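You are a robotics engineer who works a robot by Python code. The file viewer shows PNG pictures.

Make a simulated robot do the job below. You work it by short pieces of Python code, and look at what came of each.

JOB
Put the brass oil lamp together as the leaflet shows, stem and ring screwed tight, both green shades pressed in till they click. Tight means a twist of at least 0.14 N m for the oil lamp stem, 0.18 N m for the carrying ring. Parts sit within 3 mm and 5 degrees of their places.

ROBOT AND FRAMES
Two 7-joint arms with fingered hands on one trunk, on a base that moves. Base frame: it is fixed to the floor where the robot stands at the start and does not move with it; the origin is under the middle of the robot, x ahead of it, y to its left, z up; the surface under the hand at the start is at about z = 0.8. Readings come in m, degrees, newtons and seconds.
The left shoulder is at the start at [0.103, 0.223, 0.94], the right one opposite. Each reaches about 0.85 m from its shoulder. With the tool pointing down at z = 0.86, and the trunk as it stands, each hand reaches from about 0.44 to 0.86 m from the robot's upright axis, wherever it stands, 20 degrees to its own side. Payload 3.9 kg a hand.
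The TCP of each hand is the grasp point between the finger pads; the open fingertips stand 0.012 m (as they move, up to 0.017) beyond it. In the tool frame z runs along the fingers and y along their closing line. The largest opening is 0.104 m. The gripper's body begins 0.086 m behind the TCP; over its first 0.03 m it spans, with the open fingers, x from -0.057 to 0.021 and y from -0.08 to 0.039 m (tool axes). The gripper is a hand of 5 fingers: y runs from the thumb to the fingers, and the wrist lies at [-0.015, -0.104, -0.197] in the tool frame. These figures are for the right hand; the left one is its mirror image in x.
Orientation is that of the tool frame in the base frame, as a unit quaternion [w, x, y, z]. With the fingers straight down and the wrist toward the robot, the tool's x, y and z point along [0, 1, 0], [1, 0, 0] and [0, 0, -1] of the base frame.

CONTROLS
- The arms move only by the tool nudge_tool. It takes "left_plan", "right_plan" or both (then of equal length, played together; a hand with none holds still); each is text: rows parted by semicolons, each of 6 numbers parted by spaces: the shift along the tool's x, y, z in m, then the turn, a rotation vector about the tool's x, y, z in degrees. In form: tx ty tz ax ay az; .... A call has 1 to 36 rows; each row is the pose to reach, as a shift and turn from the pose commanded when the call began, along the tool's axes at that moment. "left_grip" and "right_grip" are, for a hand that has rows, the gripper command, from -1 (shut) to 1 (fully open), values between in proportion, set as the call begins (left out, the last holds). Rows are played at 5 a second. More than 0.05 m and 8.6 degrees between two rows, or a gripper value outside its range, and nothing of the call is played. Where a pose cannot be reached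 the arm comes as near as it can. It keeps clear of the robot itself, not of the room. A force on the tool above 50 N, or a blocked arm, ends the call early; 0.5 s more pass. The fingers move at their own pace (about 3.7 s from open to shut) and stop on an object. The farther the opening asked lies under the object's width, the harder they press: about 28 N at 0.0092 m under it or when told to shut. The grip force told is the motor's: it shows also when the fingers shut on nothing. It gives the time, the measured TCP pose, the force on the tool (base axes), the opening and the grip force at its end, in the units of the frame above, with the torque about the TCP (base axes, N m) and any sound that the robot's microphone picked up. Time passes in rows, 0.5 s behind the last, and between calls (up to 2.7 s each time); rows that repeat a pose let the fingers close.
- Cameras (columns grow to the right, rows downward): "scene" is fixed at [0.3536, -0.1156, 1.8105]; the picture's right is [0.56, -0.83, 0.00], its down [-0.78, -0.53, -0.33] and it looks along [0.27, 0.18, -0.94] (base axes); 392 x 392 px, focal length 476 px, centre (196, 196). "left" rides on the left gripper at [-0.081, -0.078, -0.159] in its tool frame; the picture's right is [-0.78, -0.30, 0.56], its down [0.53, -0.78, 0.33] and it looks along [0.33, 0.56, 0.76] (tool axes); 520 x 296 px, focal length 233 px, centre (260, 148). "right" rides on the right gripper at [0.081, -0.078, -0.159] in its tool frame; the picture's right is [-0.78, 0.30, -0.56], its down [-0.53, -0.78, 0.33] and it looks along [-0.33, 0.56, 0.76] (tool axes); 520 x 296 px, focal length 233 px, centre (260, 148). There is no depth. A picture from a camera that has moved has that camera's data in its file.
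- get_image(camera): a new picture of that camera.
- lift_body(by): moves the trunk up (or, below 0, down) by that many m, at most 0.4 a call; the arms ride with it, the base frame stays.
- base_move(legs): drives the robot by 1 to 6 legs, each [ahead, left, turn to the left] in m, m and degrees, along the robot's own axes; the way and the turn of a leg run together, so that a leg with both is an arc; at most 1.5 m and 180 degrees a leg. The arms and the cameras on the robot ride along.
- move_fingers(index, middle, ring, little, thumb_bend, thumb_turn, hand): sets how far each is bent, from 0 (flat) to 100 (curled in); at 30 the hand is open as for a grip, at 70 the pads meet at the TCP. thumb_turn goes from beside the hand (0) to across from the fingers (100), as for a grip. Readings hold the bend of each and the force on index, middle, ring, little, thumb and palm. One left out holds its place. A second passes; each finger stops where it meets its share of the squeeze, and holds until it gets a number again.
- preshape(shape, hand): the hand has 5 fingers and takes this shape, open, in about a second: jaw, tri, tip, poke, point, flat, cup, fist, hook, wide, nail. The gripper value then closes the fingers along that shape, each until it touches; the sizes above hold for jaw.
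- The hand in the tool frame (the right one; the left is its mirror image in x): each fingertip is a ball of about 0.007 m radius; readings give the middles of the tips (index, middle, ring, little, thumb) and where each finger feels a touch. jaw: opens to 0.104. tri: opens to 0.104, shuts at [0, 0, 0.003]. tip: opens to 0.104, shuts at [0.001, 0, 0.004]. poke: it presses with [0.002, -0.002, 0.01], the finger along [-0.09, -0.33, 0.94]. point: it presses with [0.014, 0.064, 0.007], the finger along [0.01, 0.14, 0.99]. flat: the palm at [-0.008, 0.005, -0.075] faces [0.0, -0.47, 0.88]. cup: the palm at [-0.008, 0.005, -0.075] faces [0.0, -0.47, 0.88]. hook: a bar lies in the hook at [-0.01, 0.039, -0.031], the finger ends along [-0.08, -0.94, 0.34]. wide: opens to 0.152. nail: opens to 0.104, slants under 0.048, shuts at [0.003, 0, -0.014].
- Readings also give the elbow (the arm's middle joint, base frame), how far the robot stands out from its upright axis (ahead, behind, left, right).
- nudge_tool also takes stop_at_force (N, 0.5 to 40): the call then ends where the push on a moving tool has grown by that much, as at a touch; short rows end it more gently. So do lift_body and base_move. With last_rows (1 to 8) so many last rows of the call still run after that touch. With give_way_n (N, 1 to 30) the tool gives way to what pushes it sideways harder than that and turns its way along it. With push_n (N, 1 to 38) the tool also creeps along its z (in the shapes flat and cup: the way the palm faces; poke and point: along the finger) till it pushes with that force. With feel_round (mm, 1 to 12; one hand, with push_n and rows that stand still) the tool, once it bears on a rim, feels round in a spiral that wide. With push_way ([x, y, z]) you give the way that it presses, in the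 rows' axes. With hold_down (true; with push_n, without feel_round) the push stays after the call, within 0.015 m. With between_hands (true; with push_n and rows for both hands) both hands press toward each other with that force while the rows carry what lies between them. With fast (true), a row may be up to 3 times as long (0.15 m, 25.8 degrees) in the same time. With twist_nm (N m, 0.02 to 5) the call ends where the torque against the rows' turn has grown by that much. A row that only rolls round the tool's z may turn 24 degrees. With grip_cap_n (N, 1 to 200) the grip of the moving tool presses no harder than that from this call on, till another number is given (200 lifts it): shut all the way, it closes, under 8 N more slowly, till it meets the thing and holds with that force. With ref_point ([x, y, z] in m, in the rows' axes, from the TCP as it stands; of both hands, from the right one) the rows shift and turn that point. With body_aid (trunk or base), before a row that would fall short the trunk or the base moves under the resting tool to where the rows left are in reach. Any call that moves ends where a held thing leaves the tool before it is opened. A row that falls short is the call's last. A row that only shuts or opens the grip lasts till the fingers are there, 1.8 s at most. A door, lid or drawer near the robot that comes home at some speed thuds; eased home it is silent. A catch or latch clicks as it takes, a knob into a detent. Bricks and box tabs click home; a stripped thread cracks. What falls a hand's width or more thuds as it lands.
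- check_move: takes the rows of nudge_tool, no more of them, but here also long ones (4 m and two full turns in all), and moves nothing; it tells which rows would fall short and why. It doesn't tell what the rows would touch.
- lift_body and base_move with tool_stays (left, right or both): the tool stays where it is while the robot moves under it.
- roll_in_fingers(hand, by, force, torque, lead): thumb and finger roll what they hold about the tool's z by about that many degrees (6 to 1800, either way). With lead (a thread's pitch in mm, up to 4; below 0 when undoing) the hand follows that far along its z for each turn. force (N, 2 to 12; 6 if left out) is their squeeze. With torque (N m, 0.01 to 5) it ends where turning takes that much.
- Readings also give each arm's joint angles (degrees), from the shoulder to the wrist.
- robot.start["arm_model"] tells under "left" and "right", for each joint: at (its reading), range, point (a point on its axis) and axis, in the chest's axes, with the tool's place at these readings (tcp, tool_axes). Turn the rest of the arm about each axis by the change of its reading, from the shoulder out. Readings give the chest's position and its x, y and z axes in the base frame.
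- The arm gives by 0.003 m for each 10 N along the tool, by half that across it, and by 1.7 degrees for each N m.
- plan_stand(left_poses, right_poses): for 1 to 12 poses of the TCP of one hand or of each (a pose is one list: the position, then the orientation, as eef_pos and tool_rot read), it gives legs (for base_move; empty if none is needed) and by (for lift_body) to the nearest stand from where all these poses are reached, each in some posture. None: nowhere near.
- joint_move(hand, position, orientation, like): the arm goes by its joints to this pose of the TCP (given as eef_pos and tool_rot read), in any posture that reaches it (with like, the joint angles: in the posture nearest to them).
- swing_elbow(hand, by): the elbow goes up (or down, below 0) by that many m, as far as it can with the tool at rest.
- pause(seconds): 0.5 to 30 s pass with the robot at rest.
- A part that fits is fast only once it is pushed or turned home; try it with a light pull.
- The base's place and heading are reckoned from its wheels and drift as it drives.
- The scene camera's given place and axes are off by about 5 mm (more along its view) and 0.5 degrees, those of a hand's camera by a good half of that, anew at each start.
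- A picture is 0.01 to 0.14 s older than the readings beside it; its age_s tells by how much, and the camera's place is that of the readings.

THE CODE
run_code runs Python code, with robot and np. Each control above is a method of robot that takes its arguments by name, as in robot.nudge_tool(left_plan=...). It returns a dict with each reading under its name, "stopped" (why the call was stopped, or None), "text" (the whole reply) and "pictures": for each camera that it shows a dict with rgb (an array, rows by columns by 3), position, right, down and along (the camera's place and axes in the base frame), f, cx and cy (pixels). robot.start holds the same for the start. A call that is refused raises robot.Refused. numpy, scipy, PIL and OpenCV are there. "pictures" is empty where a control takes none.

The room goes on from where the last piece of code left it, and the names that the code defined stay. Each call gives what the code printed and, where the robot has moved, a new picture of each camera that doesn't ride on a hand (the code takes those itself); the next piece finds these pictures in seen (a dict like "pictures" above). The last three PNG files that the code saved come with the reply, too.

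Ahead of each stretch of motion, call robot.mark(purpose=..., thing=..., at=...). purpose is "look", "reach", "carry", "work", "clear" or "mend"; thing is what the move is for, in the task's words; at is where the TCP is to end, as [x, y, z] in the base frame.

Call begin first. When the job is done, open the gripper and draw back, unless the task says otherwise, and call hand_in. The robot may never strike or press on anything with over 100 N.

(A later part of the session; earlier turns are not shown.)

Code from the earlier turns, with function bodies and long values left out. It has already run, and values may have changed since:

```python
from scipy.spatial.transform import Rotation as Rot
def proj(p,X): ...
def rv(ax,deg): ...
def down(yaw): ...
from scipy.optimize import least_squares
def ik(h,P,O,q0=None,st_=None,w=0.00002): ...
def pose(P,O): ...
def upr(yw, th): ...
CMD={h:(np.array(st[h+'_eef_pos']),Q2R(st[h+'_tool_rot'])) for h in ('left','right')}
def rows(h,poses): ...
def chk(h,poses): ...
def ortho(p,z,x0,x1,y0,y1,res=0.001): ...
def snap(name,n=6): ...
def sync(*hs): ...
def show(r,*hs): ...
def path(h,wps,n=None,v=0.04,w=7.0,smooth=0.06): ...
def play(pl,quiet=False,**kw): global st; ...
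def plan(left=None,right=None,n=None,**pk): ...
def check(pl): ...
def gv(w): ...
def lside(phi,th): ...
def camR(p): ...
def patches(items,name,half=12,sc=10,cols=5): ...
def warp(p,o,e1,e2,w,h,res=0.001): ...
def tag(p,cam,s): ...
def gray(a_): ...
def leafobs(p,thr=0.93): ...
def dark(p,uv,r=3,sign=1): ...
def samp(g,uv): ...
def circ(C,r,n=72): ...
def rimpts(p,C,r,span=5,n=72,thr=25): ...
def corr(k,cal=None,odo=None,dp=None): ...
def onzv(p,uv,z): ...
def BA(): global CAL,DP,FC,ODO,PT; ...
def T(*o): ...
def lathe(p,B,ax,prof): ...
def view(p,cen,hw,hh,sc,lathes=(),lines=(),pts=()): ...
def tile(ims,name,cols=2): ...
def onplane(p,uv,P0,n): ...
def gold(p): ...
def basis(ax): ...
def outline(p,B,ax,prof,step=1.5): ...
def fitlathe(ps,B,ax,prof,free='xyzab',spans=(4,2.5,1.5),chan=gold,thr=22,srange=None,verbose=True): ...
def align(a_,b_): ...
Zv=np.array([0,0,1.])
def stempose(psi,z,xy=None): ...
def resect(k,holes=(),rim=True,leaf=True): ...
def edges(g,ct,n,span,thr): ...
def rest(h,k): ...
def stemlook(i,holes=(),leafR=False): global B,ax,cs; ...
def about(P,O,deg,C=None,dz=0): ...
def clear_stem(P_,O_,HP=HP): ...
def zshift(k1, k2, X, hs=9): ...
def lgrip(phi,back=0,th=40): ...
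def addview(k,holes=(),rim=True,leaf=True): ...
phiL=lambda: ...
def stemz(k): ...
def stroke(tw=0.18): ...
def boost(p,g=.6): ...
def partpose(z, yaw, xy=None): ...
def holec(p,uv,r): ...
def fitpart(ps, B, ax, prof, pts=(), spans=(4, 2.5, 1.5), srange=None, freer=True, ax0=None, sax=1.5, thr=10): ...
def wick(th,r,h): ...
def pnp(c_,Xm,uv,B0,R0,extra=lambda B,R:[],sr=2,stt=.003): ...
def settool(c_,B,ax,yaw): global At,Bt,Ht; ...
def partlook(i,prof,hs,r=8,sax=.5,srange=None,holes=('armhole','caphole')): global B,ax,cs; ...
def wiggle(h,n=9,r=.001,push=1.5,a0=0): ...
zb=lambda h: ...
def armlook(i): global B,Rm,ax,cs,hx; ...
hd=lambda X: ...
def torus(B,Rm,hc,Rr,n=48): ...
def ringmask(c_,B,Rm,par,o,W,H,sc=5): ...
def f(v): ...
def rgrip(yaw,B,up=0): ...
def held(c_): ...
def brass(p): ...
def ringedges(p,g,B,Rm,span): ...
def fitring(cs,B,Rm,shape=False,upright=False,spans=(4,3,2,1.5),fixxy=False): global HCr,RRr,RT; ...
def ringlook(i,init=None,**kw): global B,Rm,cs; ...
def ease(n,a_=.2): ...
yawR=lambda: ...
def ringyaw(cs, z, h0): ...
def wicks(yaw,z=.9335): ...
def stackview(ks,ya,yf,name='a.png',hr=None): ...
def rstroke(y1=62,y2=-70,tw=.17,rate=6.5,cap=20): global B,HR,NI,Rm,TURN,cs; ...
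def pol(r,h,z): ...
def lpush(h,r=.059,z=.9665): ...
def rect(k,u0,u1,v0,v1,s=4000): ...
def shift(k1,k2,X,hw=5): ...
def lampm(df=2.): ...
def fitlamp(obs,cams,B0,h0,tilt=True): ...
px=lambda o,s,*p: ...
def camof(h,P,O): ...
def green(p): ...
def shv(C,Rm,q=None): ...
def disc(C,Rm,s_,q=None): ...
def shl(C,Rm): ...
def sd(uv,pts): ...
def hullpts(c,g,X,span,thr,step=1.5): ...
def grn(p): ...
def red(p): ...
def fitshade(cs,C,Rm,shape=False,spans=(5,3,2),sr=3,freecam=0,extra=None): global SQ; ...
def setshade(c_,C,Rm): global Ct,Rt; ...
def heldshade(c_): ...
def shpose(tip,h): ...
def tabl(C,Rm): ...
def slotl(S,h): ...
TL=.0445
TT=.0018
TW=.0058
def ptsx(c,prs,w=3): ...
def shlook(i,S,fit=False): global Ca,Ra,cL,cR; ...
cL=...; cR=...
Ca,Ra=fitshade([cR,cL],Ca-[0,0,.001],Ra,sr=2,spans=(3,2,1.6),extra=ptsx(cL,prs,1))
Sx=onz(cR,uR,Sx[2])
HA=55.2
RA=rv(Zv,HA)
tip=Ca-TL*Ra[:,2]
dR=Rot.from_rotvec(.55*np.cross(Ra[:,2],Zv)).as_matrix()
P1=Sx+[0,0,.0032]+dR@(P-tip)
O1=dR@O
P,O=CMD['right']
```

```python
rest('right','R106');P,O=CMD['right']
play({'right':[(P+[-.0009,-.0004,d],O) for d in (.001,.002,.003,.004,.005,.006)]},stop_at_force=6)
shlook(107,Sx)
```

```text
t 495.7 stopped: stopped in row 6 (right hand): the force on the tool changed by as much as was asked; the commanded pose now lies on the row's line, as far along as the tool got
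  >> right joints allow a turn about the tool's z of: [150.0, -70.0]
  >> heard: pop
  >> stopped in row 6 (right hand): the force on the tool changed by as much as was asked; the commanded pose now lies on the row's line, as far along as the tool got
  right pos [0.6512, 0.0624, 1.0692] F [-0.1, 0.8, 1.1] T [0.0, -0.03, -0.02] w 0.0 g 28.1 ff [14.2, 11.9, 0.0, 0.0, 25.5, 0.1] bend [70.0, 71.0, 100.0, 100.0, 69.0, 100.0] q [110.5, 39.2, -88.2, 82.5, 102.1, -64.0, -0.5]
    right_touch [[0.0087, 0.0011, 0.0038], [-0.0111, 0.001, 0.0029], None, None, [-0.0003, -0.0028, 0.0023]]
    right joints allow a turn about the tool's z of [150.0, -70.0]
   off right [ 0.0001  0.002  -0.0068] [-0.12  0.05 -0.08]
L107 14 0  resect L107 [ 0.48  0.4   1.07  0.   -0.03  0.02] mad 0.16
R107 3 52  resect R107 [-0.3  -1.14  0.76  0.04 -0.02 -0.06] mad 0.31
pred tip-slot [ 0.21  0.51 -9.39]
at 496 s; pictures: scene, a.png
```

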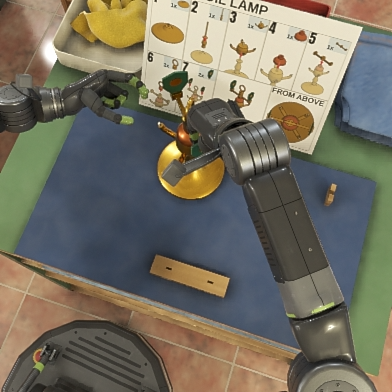

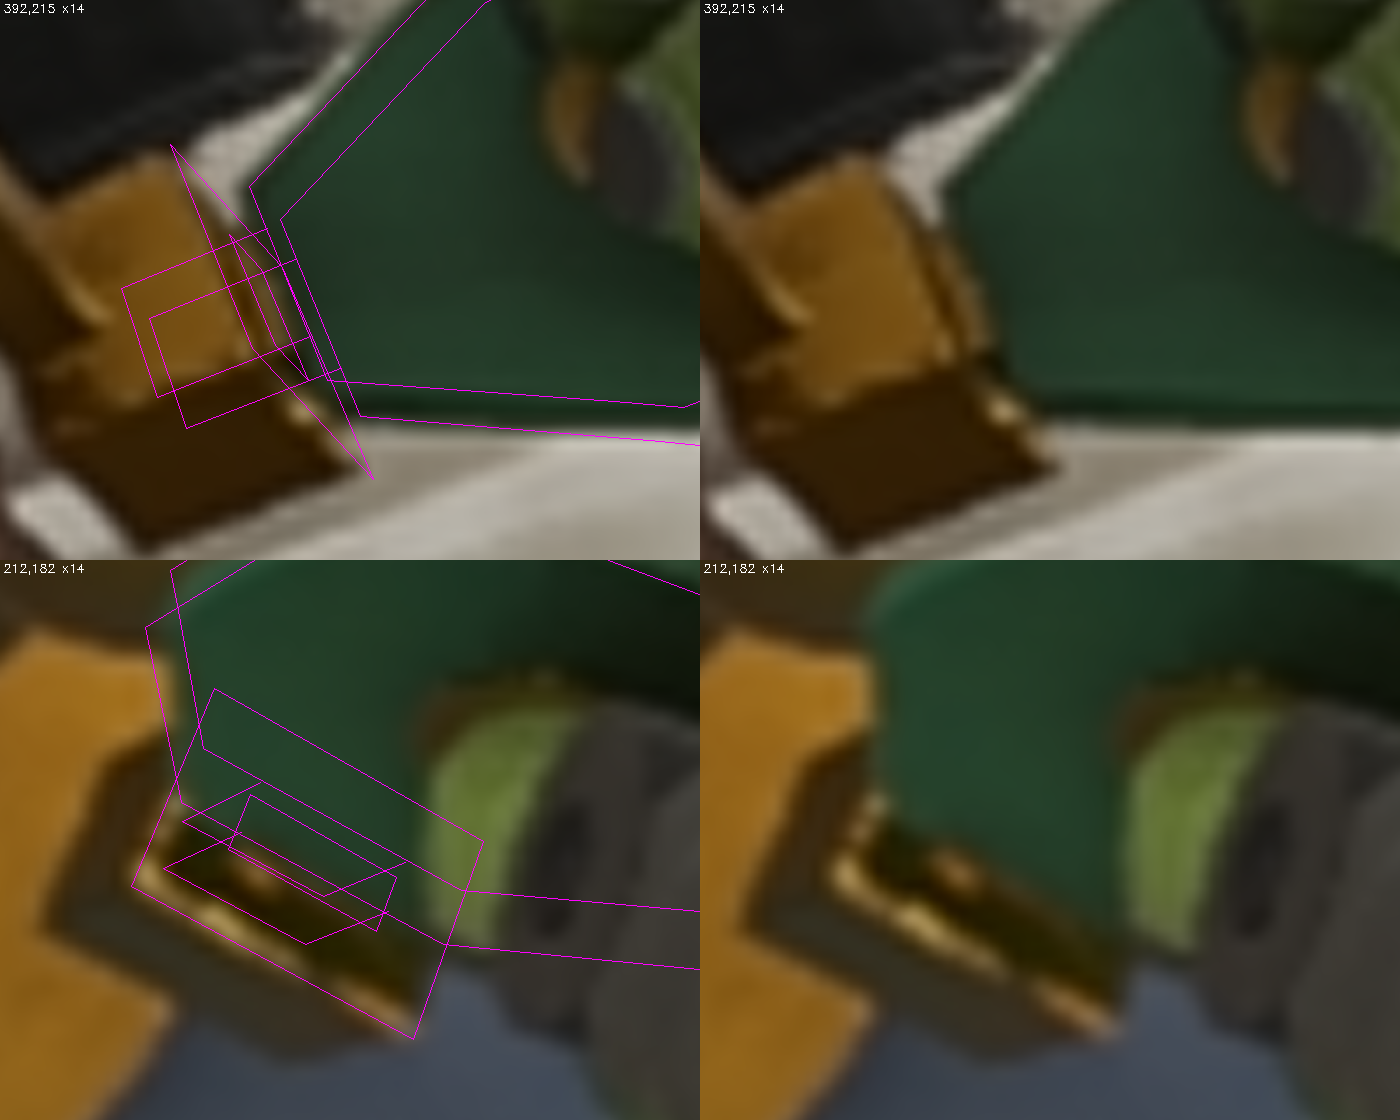

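```python
PIN=cR['tP'].copy();PIN2=corr('R105')['tP'].copy();print(PIN,PIN2,corr('R106')['tP'])
rest('right','R107');P,O=CMD['right']
robot.mark(purpose='mend',thing='second green shade',at=list(P+[0,0,.014]))
play({'right':[(P+[0,0,d],O) for d in (.002,.005,.009,.0125,.014)]})
shlook(108,Sx)
```

```text
[0.6514 0.0619 1.0718] [0.6517 0.0603 1.0738] [0.652  0.0608 1.07  ]
t 497.0 stopped: None
  >> right joints allow a turn about the tool's z of: [150.0, -70.0]
  right pos [0.6504, 0.0606, 1.0837] F [-0.3, 0.6, -0.6] T [-0.04, 0.01, -0.02] w 0.0 g 27.5 ff [13.2, 12.1, 0.0, 0.1, 25.3, 0.0] bend [70.0, 70.0, 100.0, 100.0, 69.0, 100.0] q [111.5, 38.6, -87.4, 81.2, 102.8, -65.7, -0.8]
    right_touch [[0.0091, 0.0008, 0.0031], [-0.0081, 0.0016, 0.0028], None, None, [0.0007, -0.0033, 0.0018]]
    right joints allow a turn about the tool's z of [150.0, -70.0]
   off right [-0.001  -0.0013 -0.0021] [ 0.03  0.05 -0.03]
L108 14 0  resect L108 [ 0.47  0.42  1.13  0.   -0.03  0.02] mad 0.16
R108 3 52  resect R108 [-1.43 -0.54 -0.36  0.    0.04 -0.04] mad 0.28
pred tip-slot [-0.6   0.44  4.35]
at 497 s; pictures: scene, a.png
```

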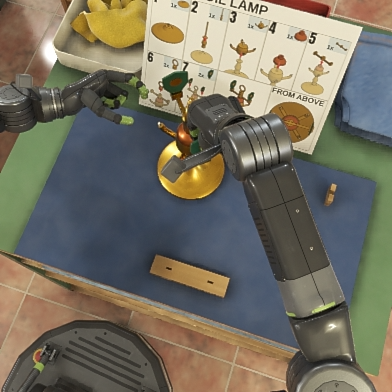

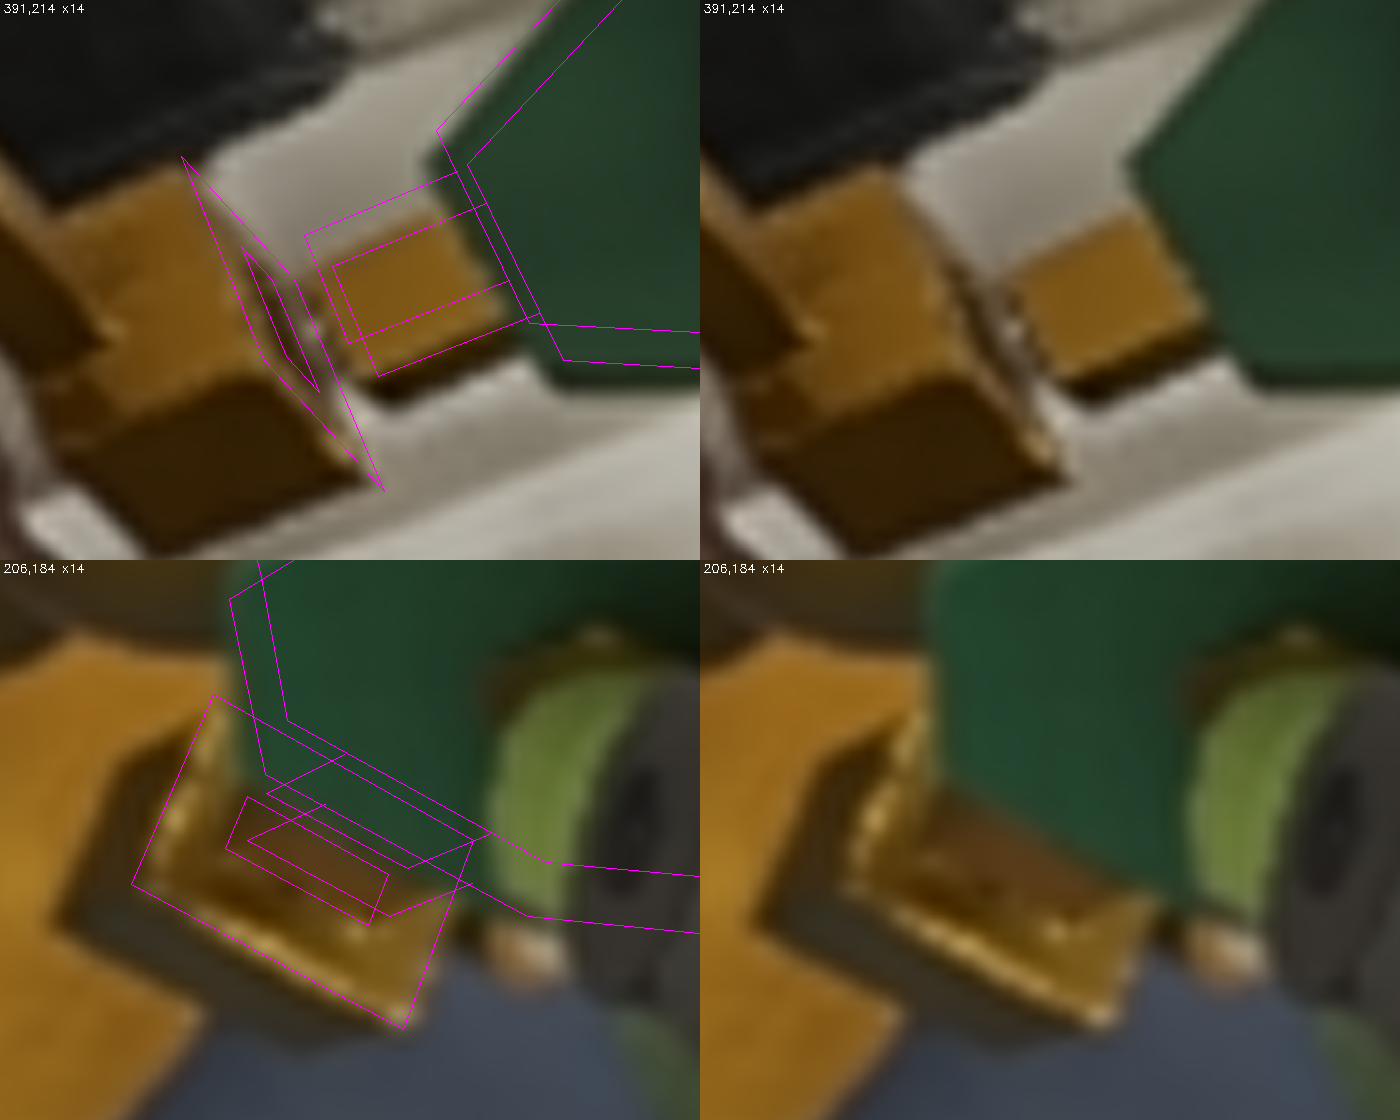

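```python
o=(391,214)
prs=[([TT,-TW,-TL],px(o,14,303,277)),([TT,TW,-TL],px(o,14,356,385)),([-TT,TW,-TL],px(o,14,390,414))]
Ca,Ra=fitshade([cR,cL],Ca+RA@[-.0005,.0008,0],Ra,sr=3,spans=(4,3,2,1.6),extra=ptsx(cL,prs,1));print(ptsx(cL,prs,1)(Ca,Ra).reshape(-1,3,2)[:,0].round(1).tolist())
# socket's shift since pictures 104, by matching its lower part
def tm(k1,k2,X,box_):
    c1,c2=corr(k1),corr(k2);u1,u2=proj(c1,X),proj(c2,X);U,V=np.meshgrid(np.arange(box_[0],box_[1],.5),np.arange(box_[2],box_[3],.5));G=np.c_[U.ravel(),V.ravel()]
    f_=lambda c:brass(c);a_=samp(f_(c1),u1+G);g=f_(c2)
    s=least_squares(lambda d:samp(g,u2+G+d)-a_,np.zeros(2),diff_step=None,loss='soft_l1',f_scale=10,jac='3-point',x_scale=1) 
    best=min(((np.abs(samp(g,u2+G+[dx,dy])-a_).mean(),dx,dy) for dx in np.arange(-2,2.01,.1) for dy in np.arange(-2,2.01,.1)));print(k2,np.round(best,2));return u2+best[1:]
uL=tm('L104','L108',Sx,(-18,0,-14,18))
print('tip-slot(old)',((Ca-TL*Ra[:,2]-Sx)@RA*1e3).round(2),'in tool',(Ca-cR['tP'])@cR['tO']*1e3,'up',Ra[:,2]@RA)
tile([view(corr(k),Sx,25,20,14,lines=slotl(Sx,HA)+slotl(Sx-[0,0,.0181],HA)[1:]+(tabl(Ca,Ra)+shl(Ca,Ra)[:2] if '108' in k else [])) for k in ('L104','L108','R104','R108')],'a.png')
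```

```text
shade [0.6512 0.0613 1.0814] up [0.0421 0.0296 0.9987] heading 56.2 [(71, 11), (84, 7)] mad 0.29  
[[0.8, -0.5], [0.7, -0.4], [0.6, -0.3]]
L108 [ 1.47 -0.7  -0.1 ]
tip-slot(old) [-2.13  2.39  3.89] in tool [-0.0681  0.0119  4.1479] up [ 0.0483 -0.0177  0.9987]
at 497 s; pictures: a.png
```

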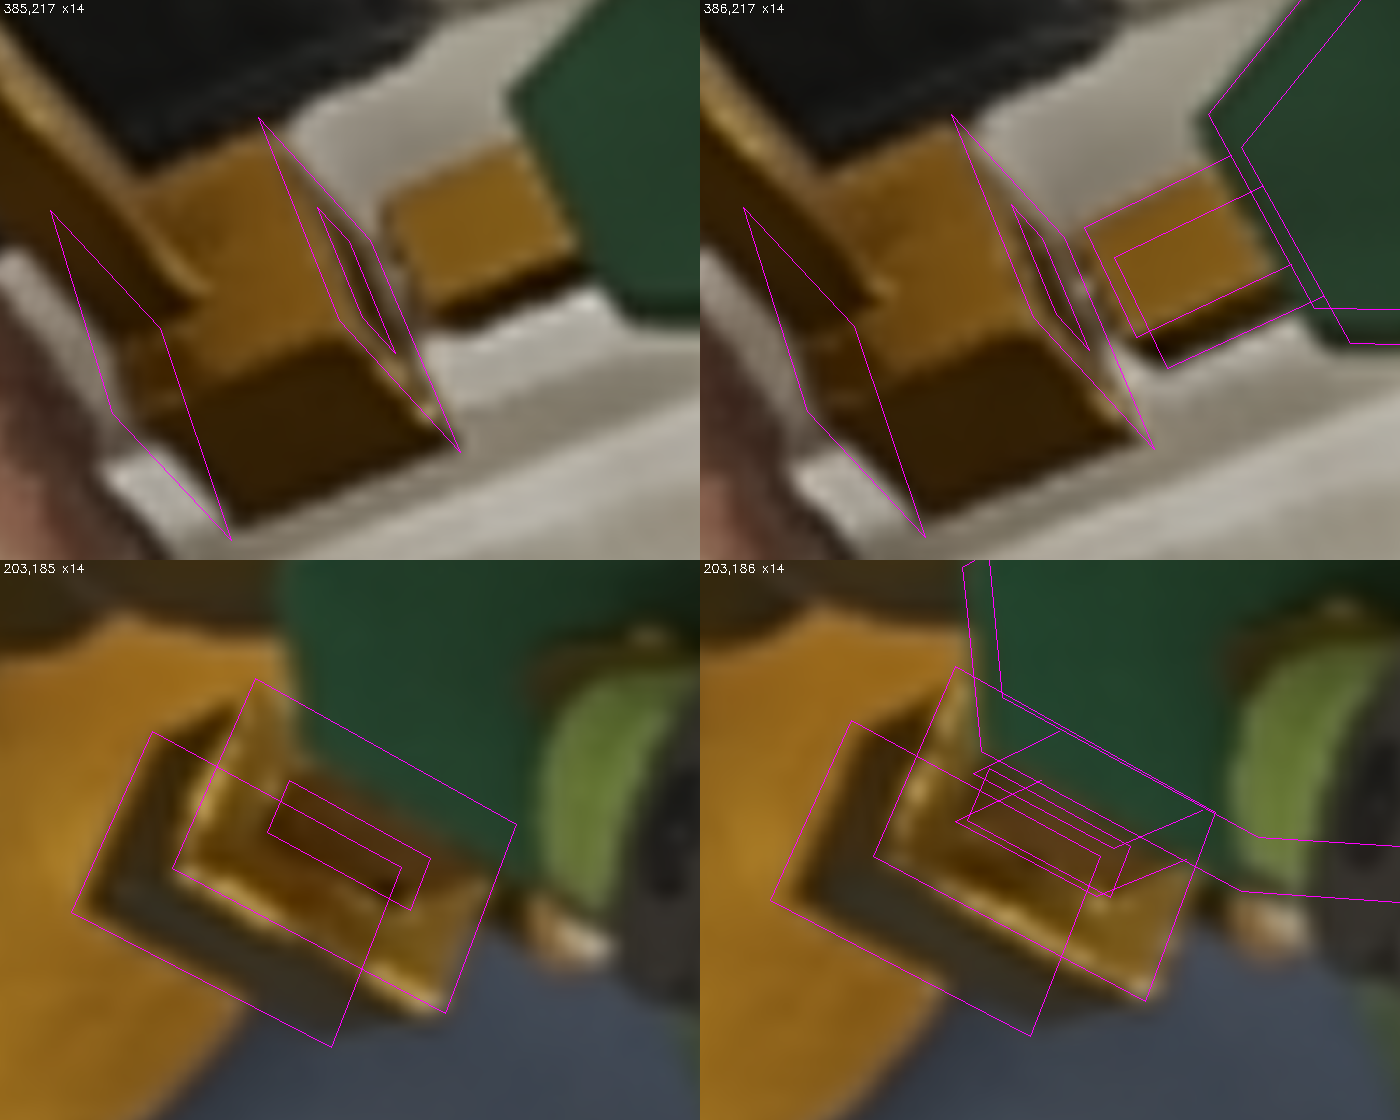

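```python
Sx=Sx+RA@[0,-.0003,-.0002]
setshade(cR,Ca,Ra);rest('right','R108');P,O=CMD['right']
tip=Ca-TL*Ra[:,2];dR=Rot.from_rotvec(.9*np.cross(Ra[:,2],Zv)).as_matrix()@rv(Zv,-.7)
P1=Sx+RA@[.0002,0,.0032]+dR@(P-tip);O1=dR@O
play(plan(right=[(P1,O1)],n=3))
shlook(109,Sx)
```

```text
t 498.0 stopped: None
  >> right joints allow a turn about the tool's z of: [150.0, -80.0]
  right pos [0.6527, 0.0591, 1.0827] F [0.0, -0.5, 0.5] T [-0.01, -0.03, 0.03] w 0.0 g 28.0 ff [13.3, 12.2, 0.1, 0.1, 25.5, 0.1] bend [70.0, 71.0, 100.0, 100.0, 69.0, 100.0] q [111.0, 40.2, -87.1, 83.6, 101.3, -63.4, 0.2]
    right_touch [[0.0099, 0.0006, 0.0031], [-0.0087, 0.0014, 0.0028], None, None, [0.0011, -0.0032, 0.0017]]
    right joints allow a turn about the tool's z of [150.0, -80.0]
   off right [-0.0001 -0.0011 -0.002 ] [-0.3   0.31  0.1 ]
L109 14 0  resect L109 [ 0.41  0.44  1.09  0.   -0.03  0.01] mad 0.12
R109 3 57  resect R109 [-1.1  -0.03  0.71  0.07  0.01  0.01] mad 0.26
pred tip-slot [-1.55 -0.07  2.1 ]
at 498 s; pictures: scene, a.png
```

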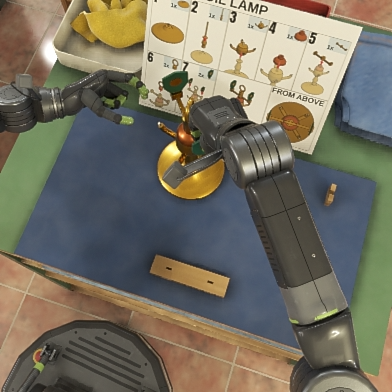

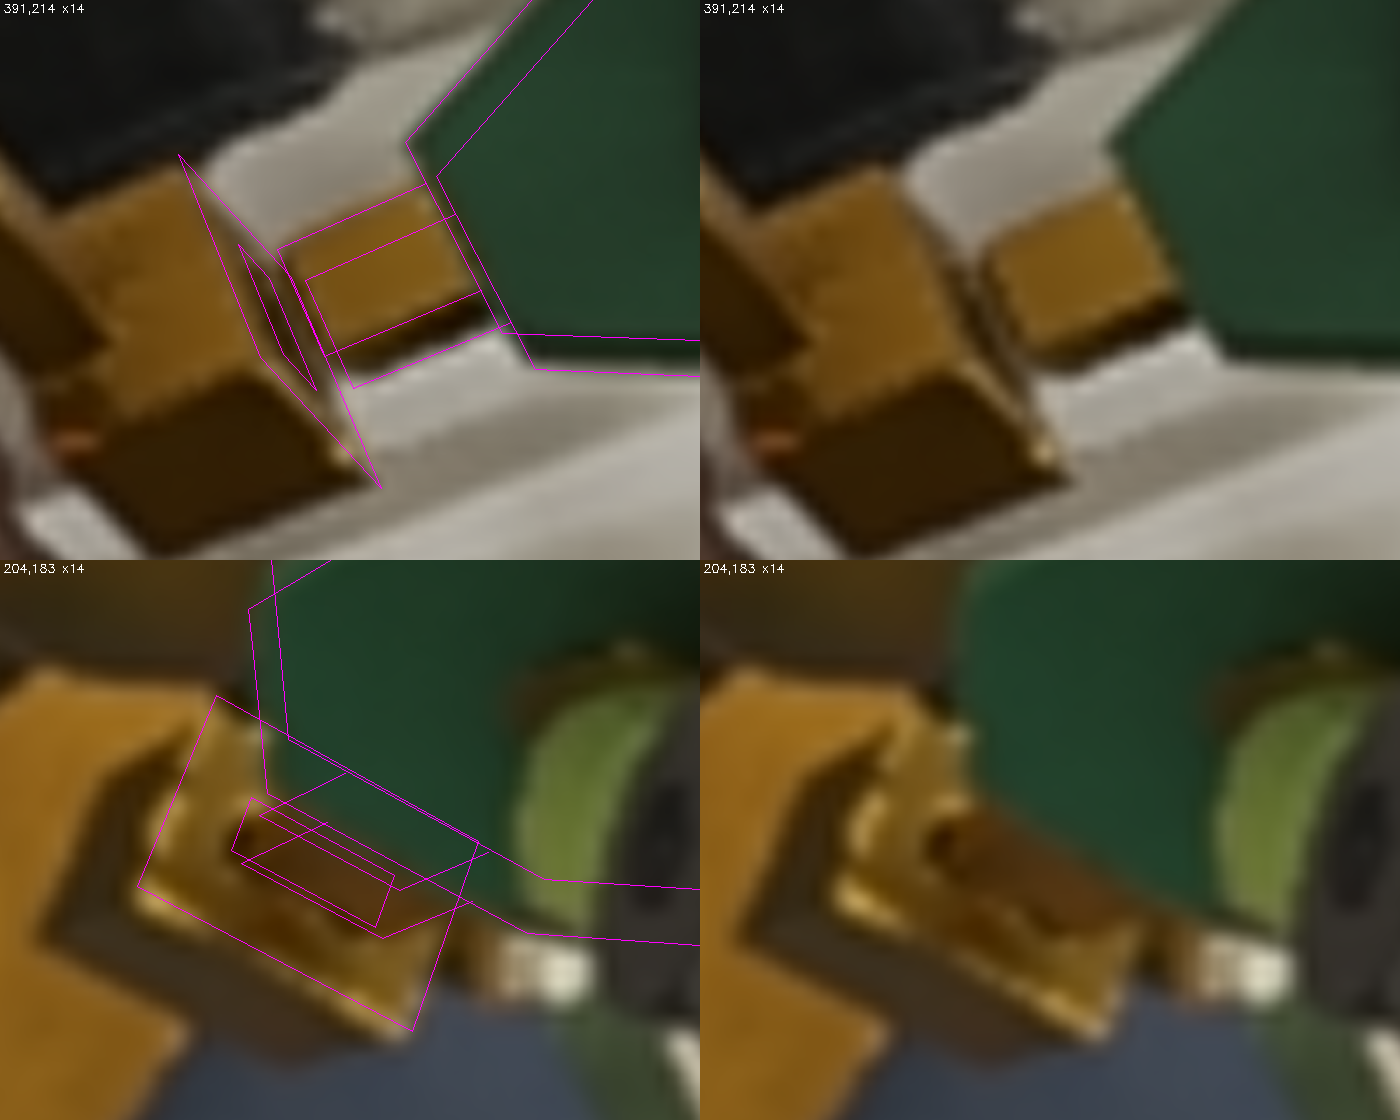

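```python
rest('right','R109');P,O=CMD['right']
robot.mark(purpose='work',thing='second green shade, pressed into the socket',at=list(P-[0,0,.0145]))
play({'right':[(P+RA@[.001,.0003,-d],O) for d in (.0003,.0013,.0025,.0037,.005,.0065,.008,.0095)]},stop_at_force=3)
shlook(110,Sx)
```

```text
t 499.8 stopped: stopped in row 6 (right hand): the force on the tool changed by as much as was asked; the commanded pose now lies on the row's line, as far along as the tool got
  >> right joints allow a turn about the tool's z of: [150.0, -80.0]
  >> stopped in row 6 (right hand): the force on the tool changed by as much as was asked; the commanded pose now lies on the row's line, as far along as the tool got
  right pos [0.6533, 0.0609, 1.0799] F [0.8, -0.5, 0.6] T [0.0, 0.0, -0.01] w 0.0 g 28.5 ff [13.4, 12.4, 0.1, 0.0, 25.8, 0.0] bend [70.0, 71.0, 100.0, 100.0, 69.0, 100.0] q [110.7, 39.9, -87.1, 83.2, 101.1, -63.2, 0.1]
    right_touch [[0.0089, 0.0008, 0.0033], [-0.0077, 0.0012, 0.0023], None, None, [0.0011, -0.0031, 0.0016]]
    right joints allow a turn about the tool's z of [150.0, -80.0]
   off right [0.0009 0.0011 0.0058] [-0.22  0.02 -0.03]
L110 14 0  resect L110 [ 0.47  0.49  1.07  0.01 -0.03  0.02] mad 0.13
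R110 3 57  resect R110 [-0.14 -0.36  1.28  0.05 -0.04 -0.04] mad 0.30
pred tip-slot [ 1.13 -0.37  0.87]
at 500 s; pictures: scene, a.png
```

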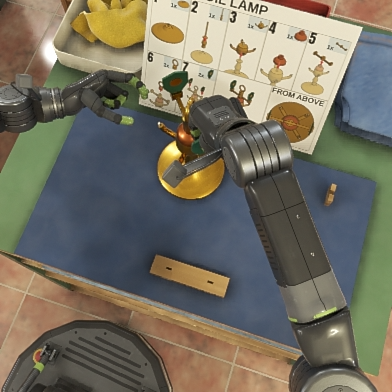

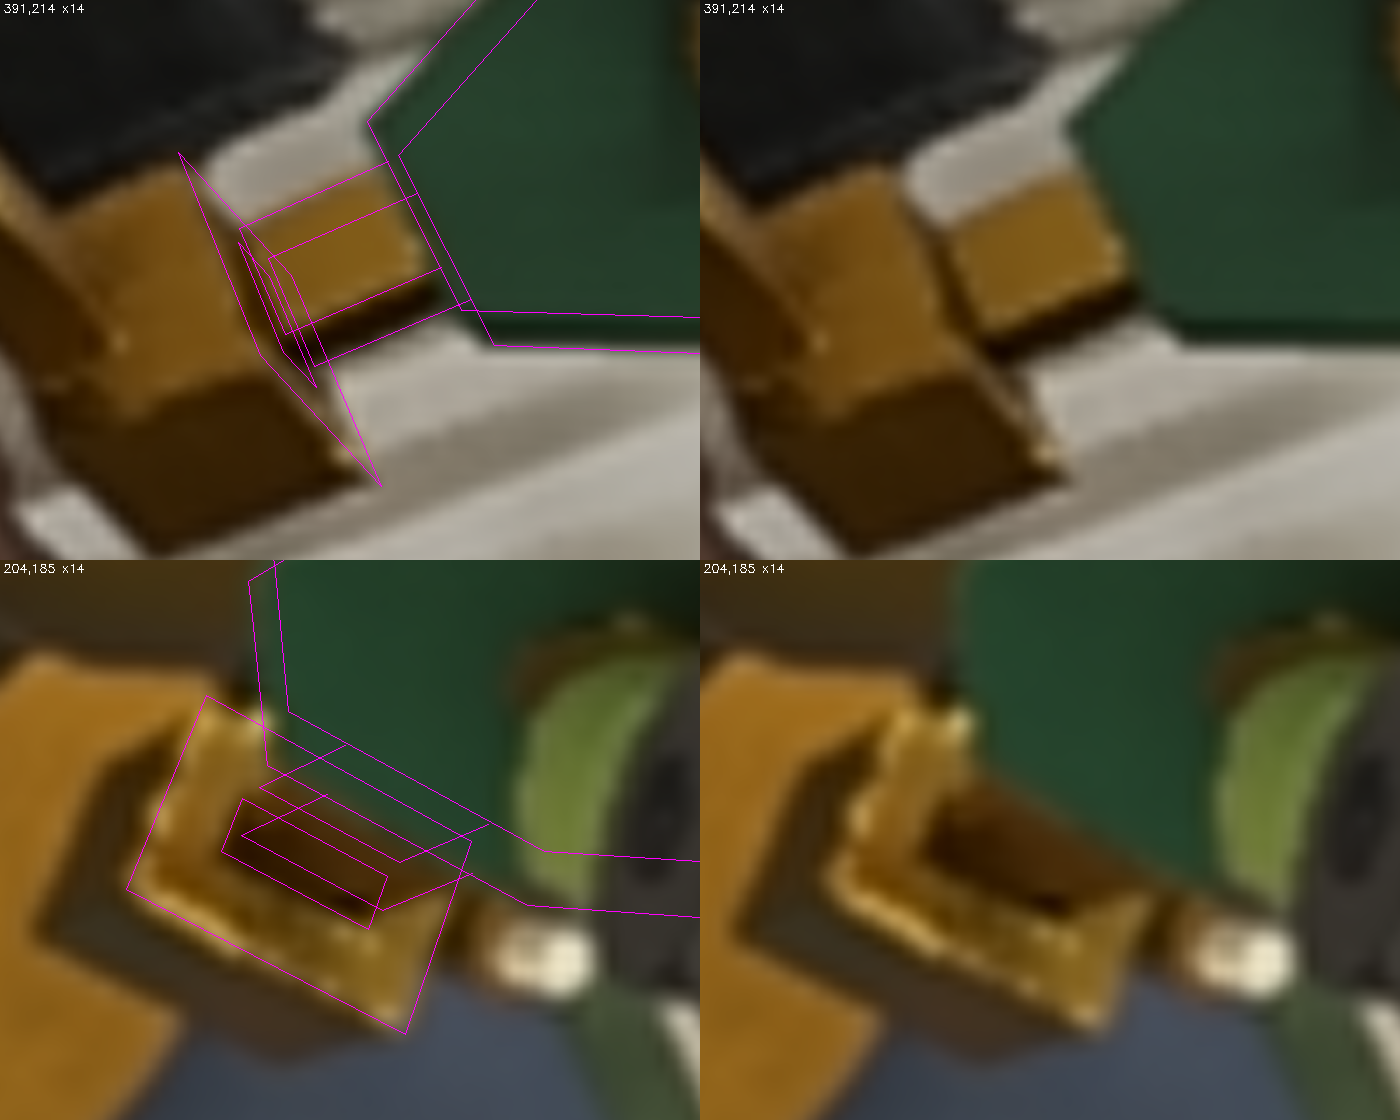

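```python
rest('right','R110');P,O=CMD['right']
play({'right':[(P+RA@[x,y,-d],O) for x,y,d in ((-.0005,.0002,0),(-.001,.0004,.0002),(-.0011,.0005,.001),(-.0011,.0005,.002),(-.0011,.0005,.0032),(-.0011,.0005,.0045),(-.0011,.0005,.006),(-.0011,.0005,.008))]},stop_at_force=3)
shlook(111,Sx)
```

```text
t 501.3 stopped: stopped in row 5 (right hand): the force on the tool changed by as much as was asked; the commanded pose now lies on the row's line, as far along as the tool got
  >> right joints allow a turn about the tool's z of: [160.0, -80.0]
  >> stopped in row 5 (right hand): the force on the tool changed by as much as was asked; the commanded pose now lies on the row's line, as far along as the tool got
  right pos [0.6529, 0.062, 1.0784] F [0.2, -0.4, -0.6] T [0.02, 0.02, -0.02] w 0.0 g 28.2 ff [12.6, 12.4, 0.1, 0.0, 25.2, 0.0] bend [70.0, 71.0, 100.0, 100.0, 69.0, 100.0] q [110.6, 40.2, -87.0, 83.9, 100.9, -63.2, 0.5]
    right_touch [[0.0084, 0.0009, 0.0033], [-0.008, 0.0011, 0.0032], None, None, [0.0003, -0.0031, 0.0029]]
    right joints allow a turn about the tool's z of [160.0, -80.0]
   off right [0.     0.0017 0.004 ] [-0.11 -0.01 -0.07]
L111 14 0  resect L111 [ 0.44  0.5   1.02  0.   -0.03  0.01] mad 0.12
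R111 3 57  resect R111 [-0.79  0.24 -0.35  0.01  0.03  0.07] mad 0.26
pred tip-slot [-0.64  0.95 -0.25]
at 501 s; pictures: scene, a.png
```

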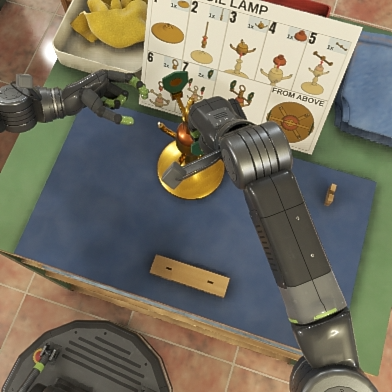

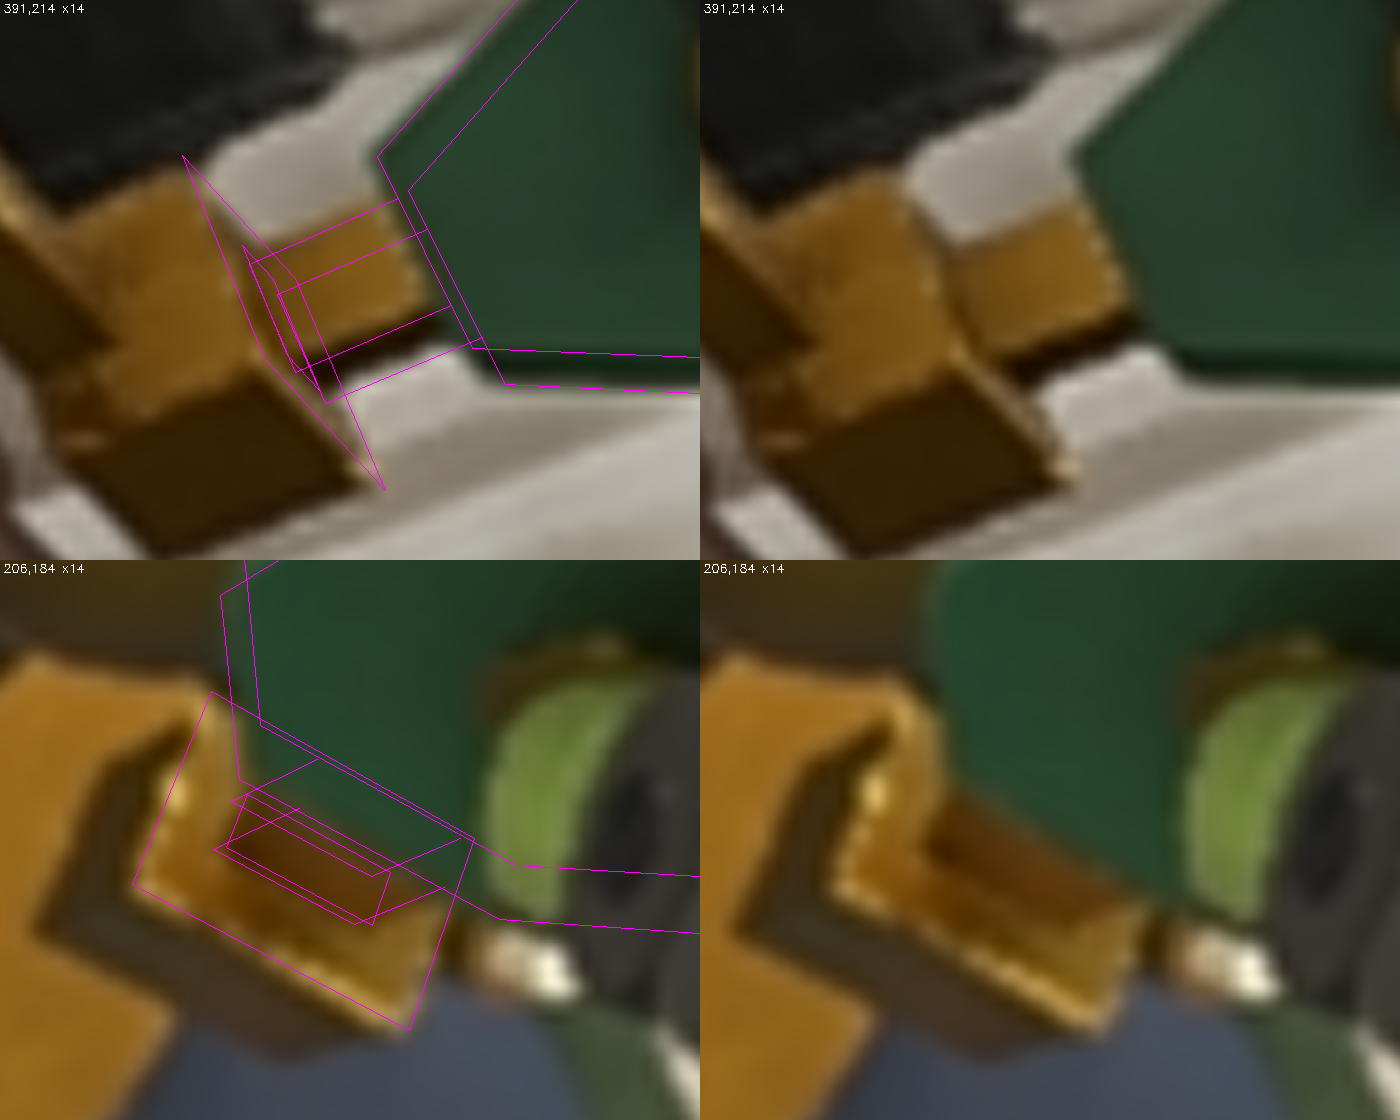

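```python
def enh(c,g=1.8):
    d=dict(c);d['rgb']=255*(np.clip(c['rgb'],0,255)/255)**(1/g);return d
tile([view(enh(corr(h+k)),Sx+[0,0,.003],17,14,14) for h in 'LR' for k in ('105','107','110','111')],'a.png',4)
```

```text
at 501 s; pictures: a.png
```

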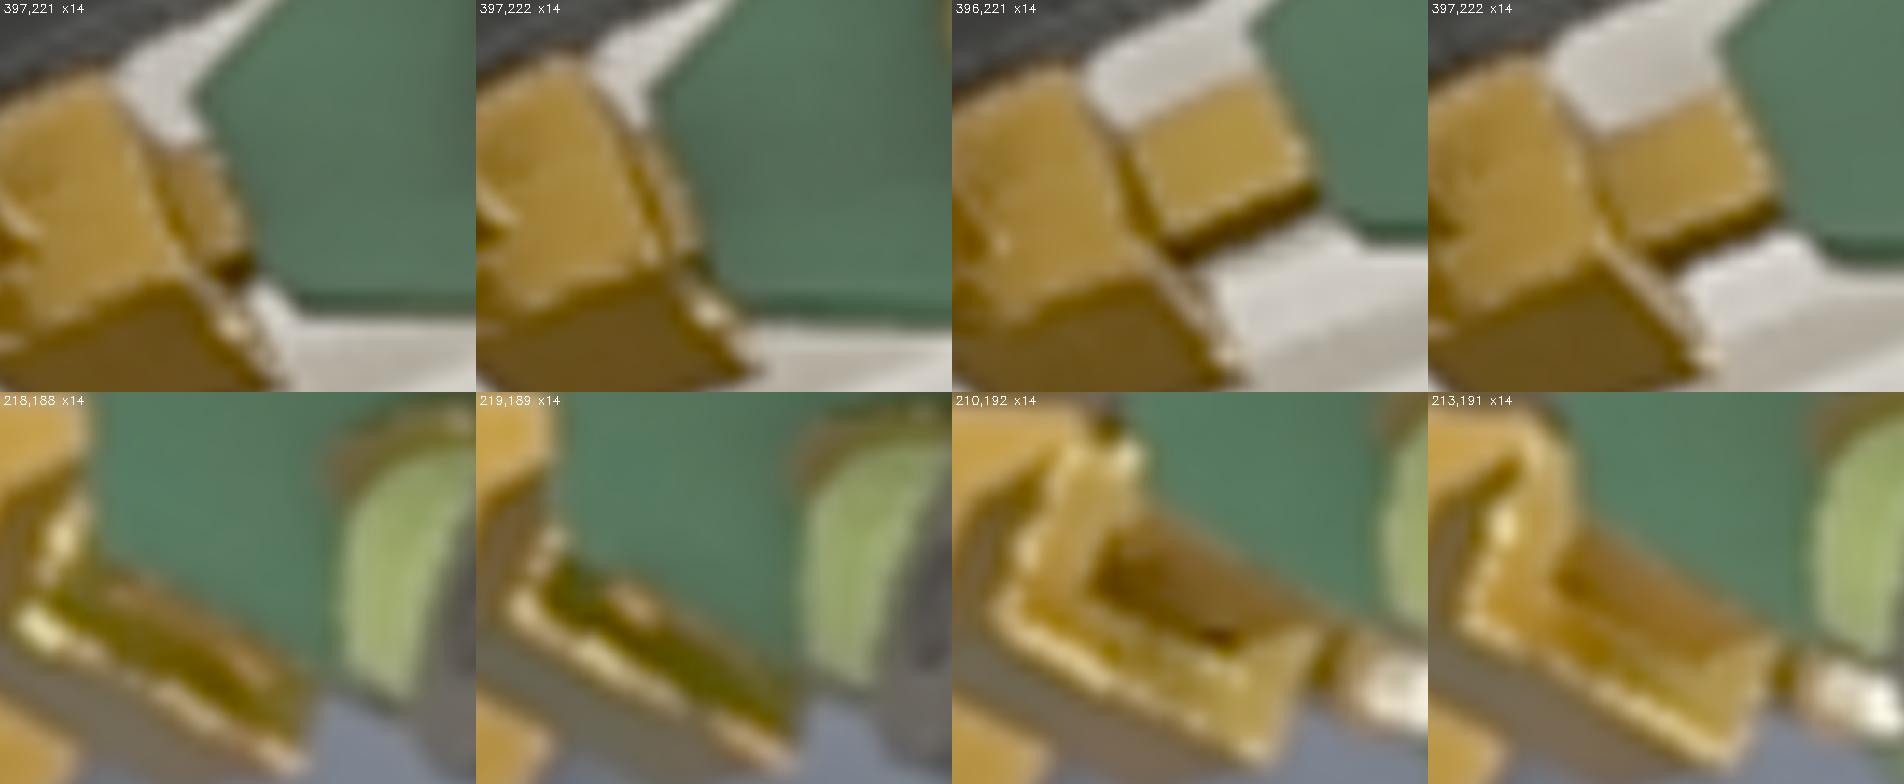

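```python
rest('right','R111')
wiggle('right',n=8,r=.0005,push=2.5,a0=0)
shlook(112,Sx)
```

```text
t 503.5 stopped: None
  >> right joints allow a turn about the tool's z of: [160.0, -80.0]
  right pos [0.6521, 0.0622, 1.0716] F [0.1, 0.1, 0.7] T [0.01, 0.01, 0.02] w 0.0 g 28.0 ff [13.3, 11.6, 0.0, 0.0, 25.2, 0.1] bend [70.0, 71.0, 100.0, 100.0, 69.0, 100.0] q [109.8, 40.4, -87.1, 84.4, 100.3, -62.4, 0.7]
    right_touch [[0.0103, 0.0007, 0.0046], [-0.0082, 0.0008, 0.0037], None, None, [0.0004, -0.0026, 0.0031]]
    right joints allow a turn about the tool's z of [160.0, -80.0]
   off right [ 0.0003  0.002  -0.0097] [-0.08  0.08 -0.06]
L112 14 0  resect L112 [ 0.39  0.46  1.11  0.   -0.03  0.01] mad 0.12
R112 3 56  resect R112 [-0.44  0.39  0.44  0.04 -0.02  0.08] mad 0.32
pred tip-slot [ 0.08  1.14 -6.96]
at 504 s; pictures: scene, a.png
```

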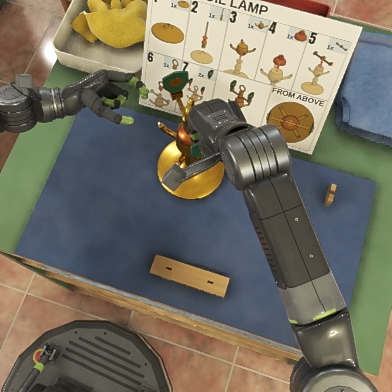

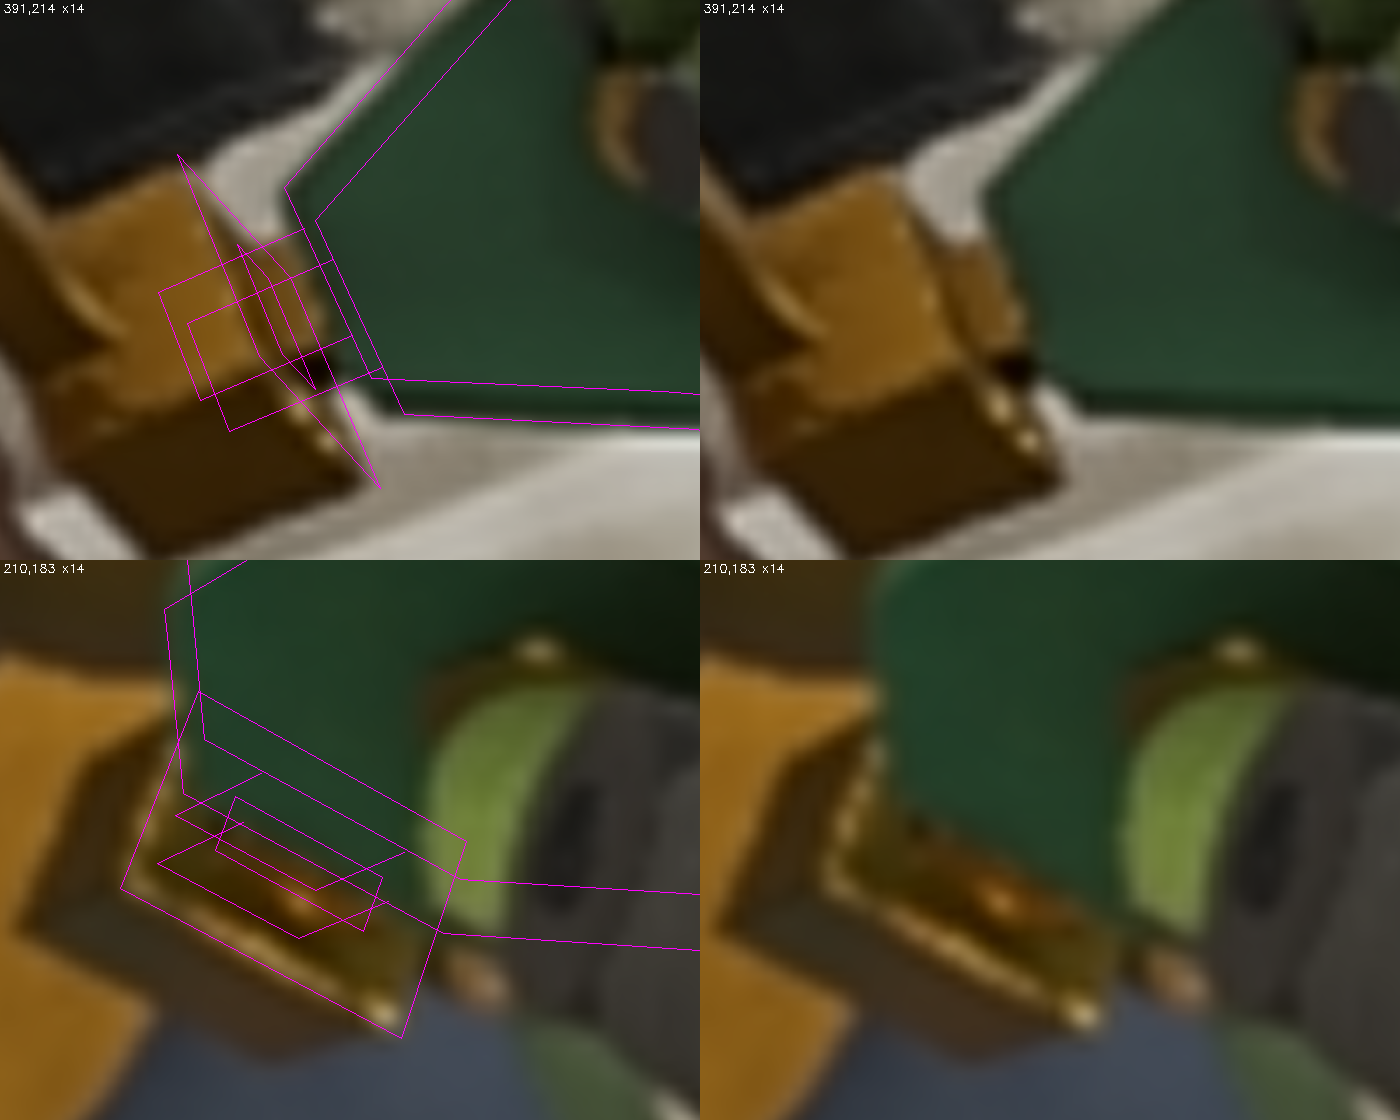

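```python
rest('right','R112');P,O=CMD['right']
play({'right':[(P+RA@[-.0004*min(1,i/3),-.0004*min(1,i/3),-.001*i],O) for i in range(1,15)]},stop_at_force=13)
shlook(113,Sx)
```

```text
t 506.9 stopped: stopped in row 14 (right hand): the force on the tool changed by as much as was asked; the commanded pose now lies on the row's line, as far along as the tool got
  >> right joints allow a turn about the tool's z of: [160.0, -80.0]
  >> heard: snap
  >> stopped in row 14 (right hand): the force on the tool changed by as much as was asked; the commanded pose now lies on the row's line, as far along as the tool got
  right pos [0.6526, 0.0613, 1.0685] F [-0.9, 0.2, 2.3] T [0.01, 0.04, -0.02] w 0.0 g 28.4 ff [13.9, 12.7, 0.0, 0.1, 26.3, 0.1] bend [70.0, 71.0, 100.0, 100.0, 69.0, 100.0] q [109.1, 40.8, -86.7, 84.9, 99.6, -61.9, 0.9]
    right_touch [[0.0098, 0.0007, 0.0042], [-0.0076, 0.0017, 0.0028], None, None, [0.0017, -0.0032, 0.0027]]
    right joints allow a turn about the tool's z of [160.0, -80.0]
   off right [0.0004 0.0009 0.0079] [ 0.26 -0.39 -0.06]
L113 14 0  resect L113 [ 0.42  0.43  1.04  0.   -0.03  0.01] mad 0.13
R113 2 54  resect R113 [-0.5  -0.26  0.8   0.02 -0.03  0.02] mad 0.29
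pred tip-slot [  0.76   0.58 -11.14]
at 507 s; pictures: scene, a.png
```

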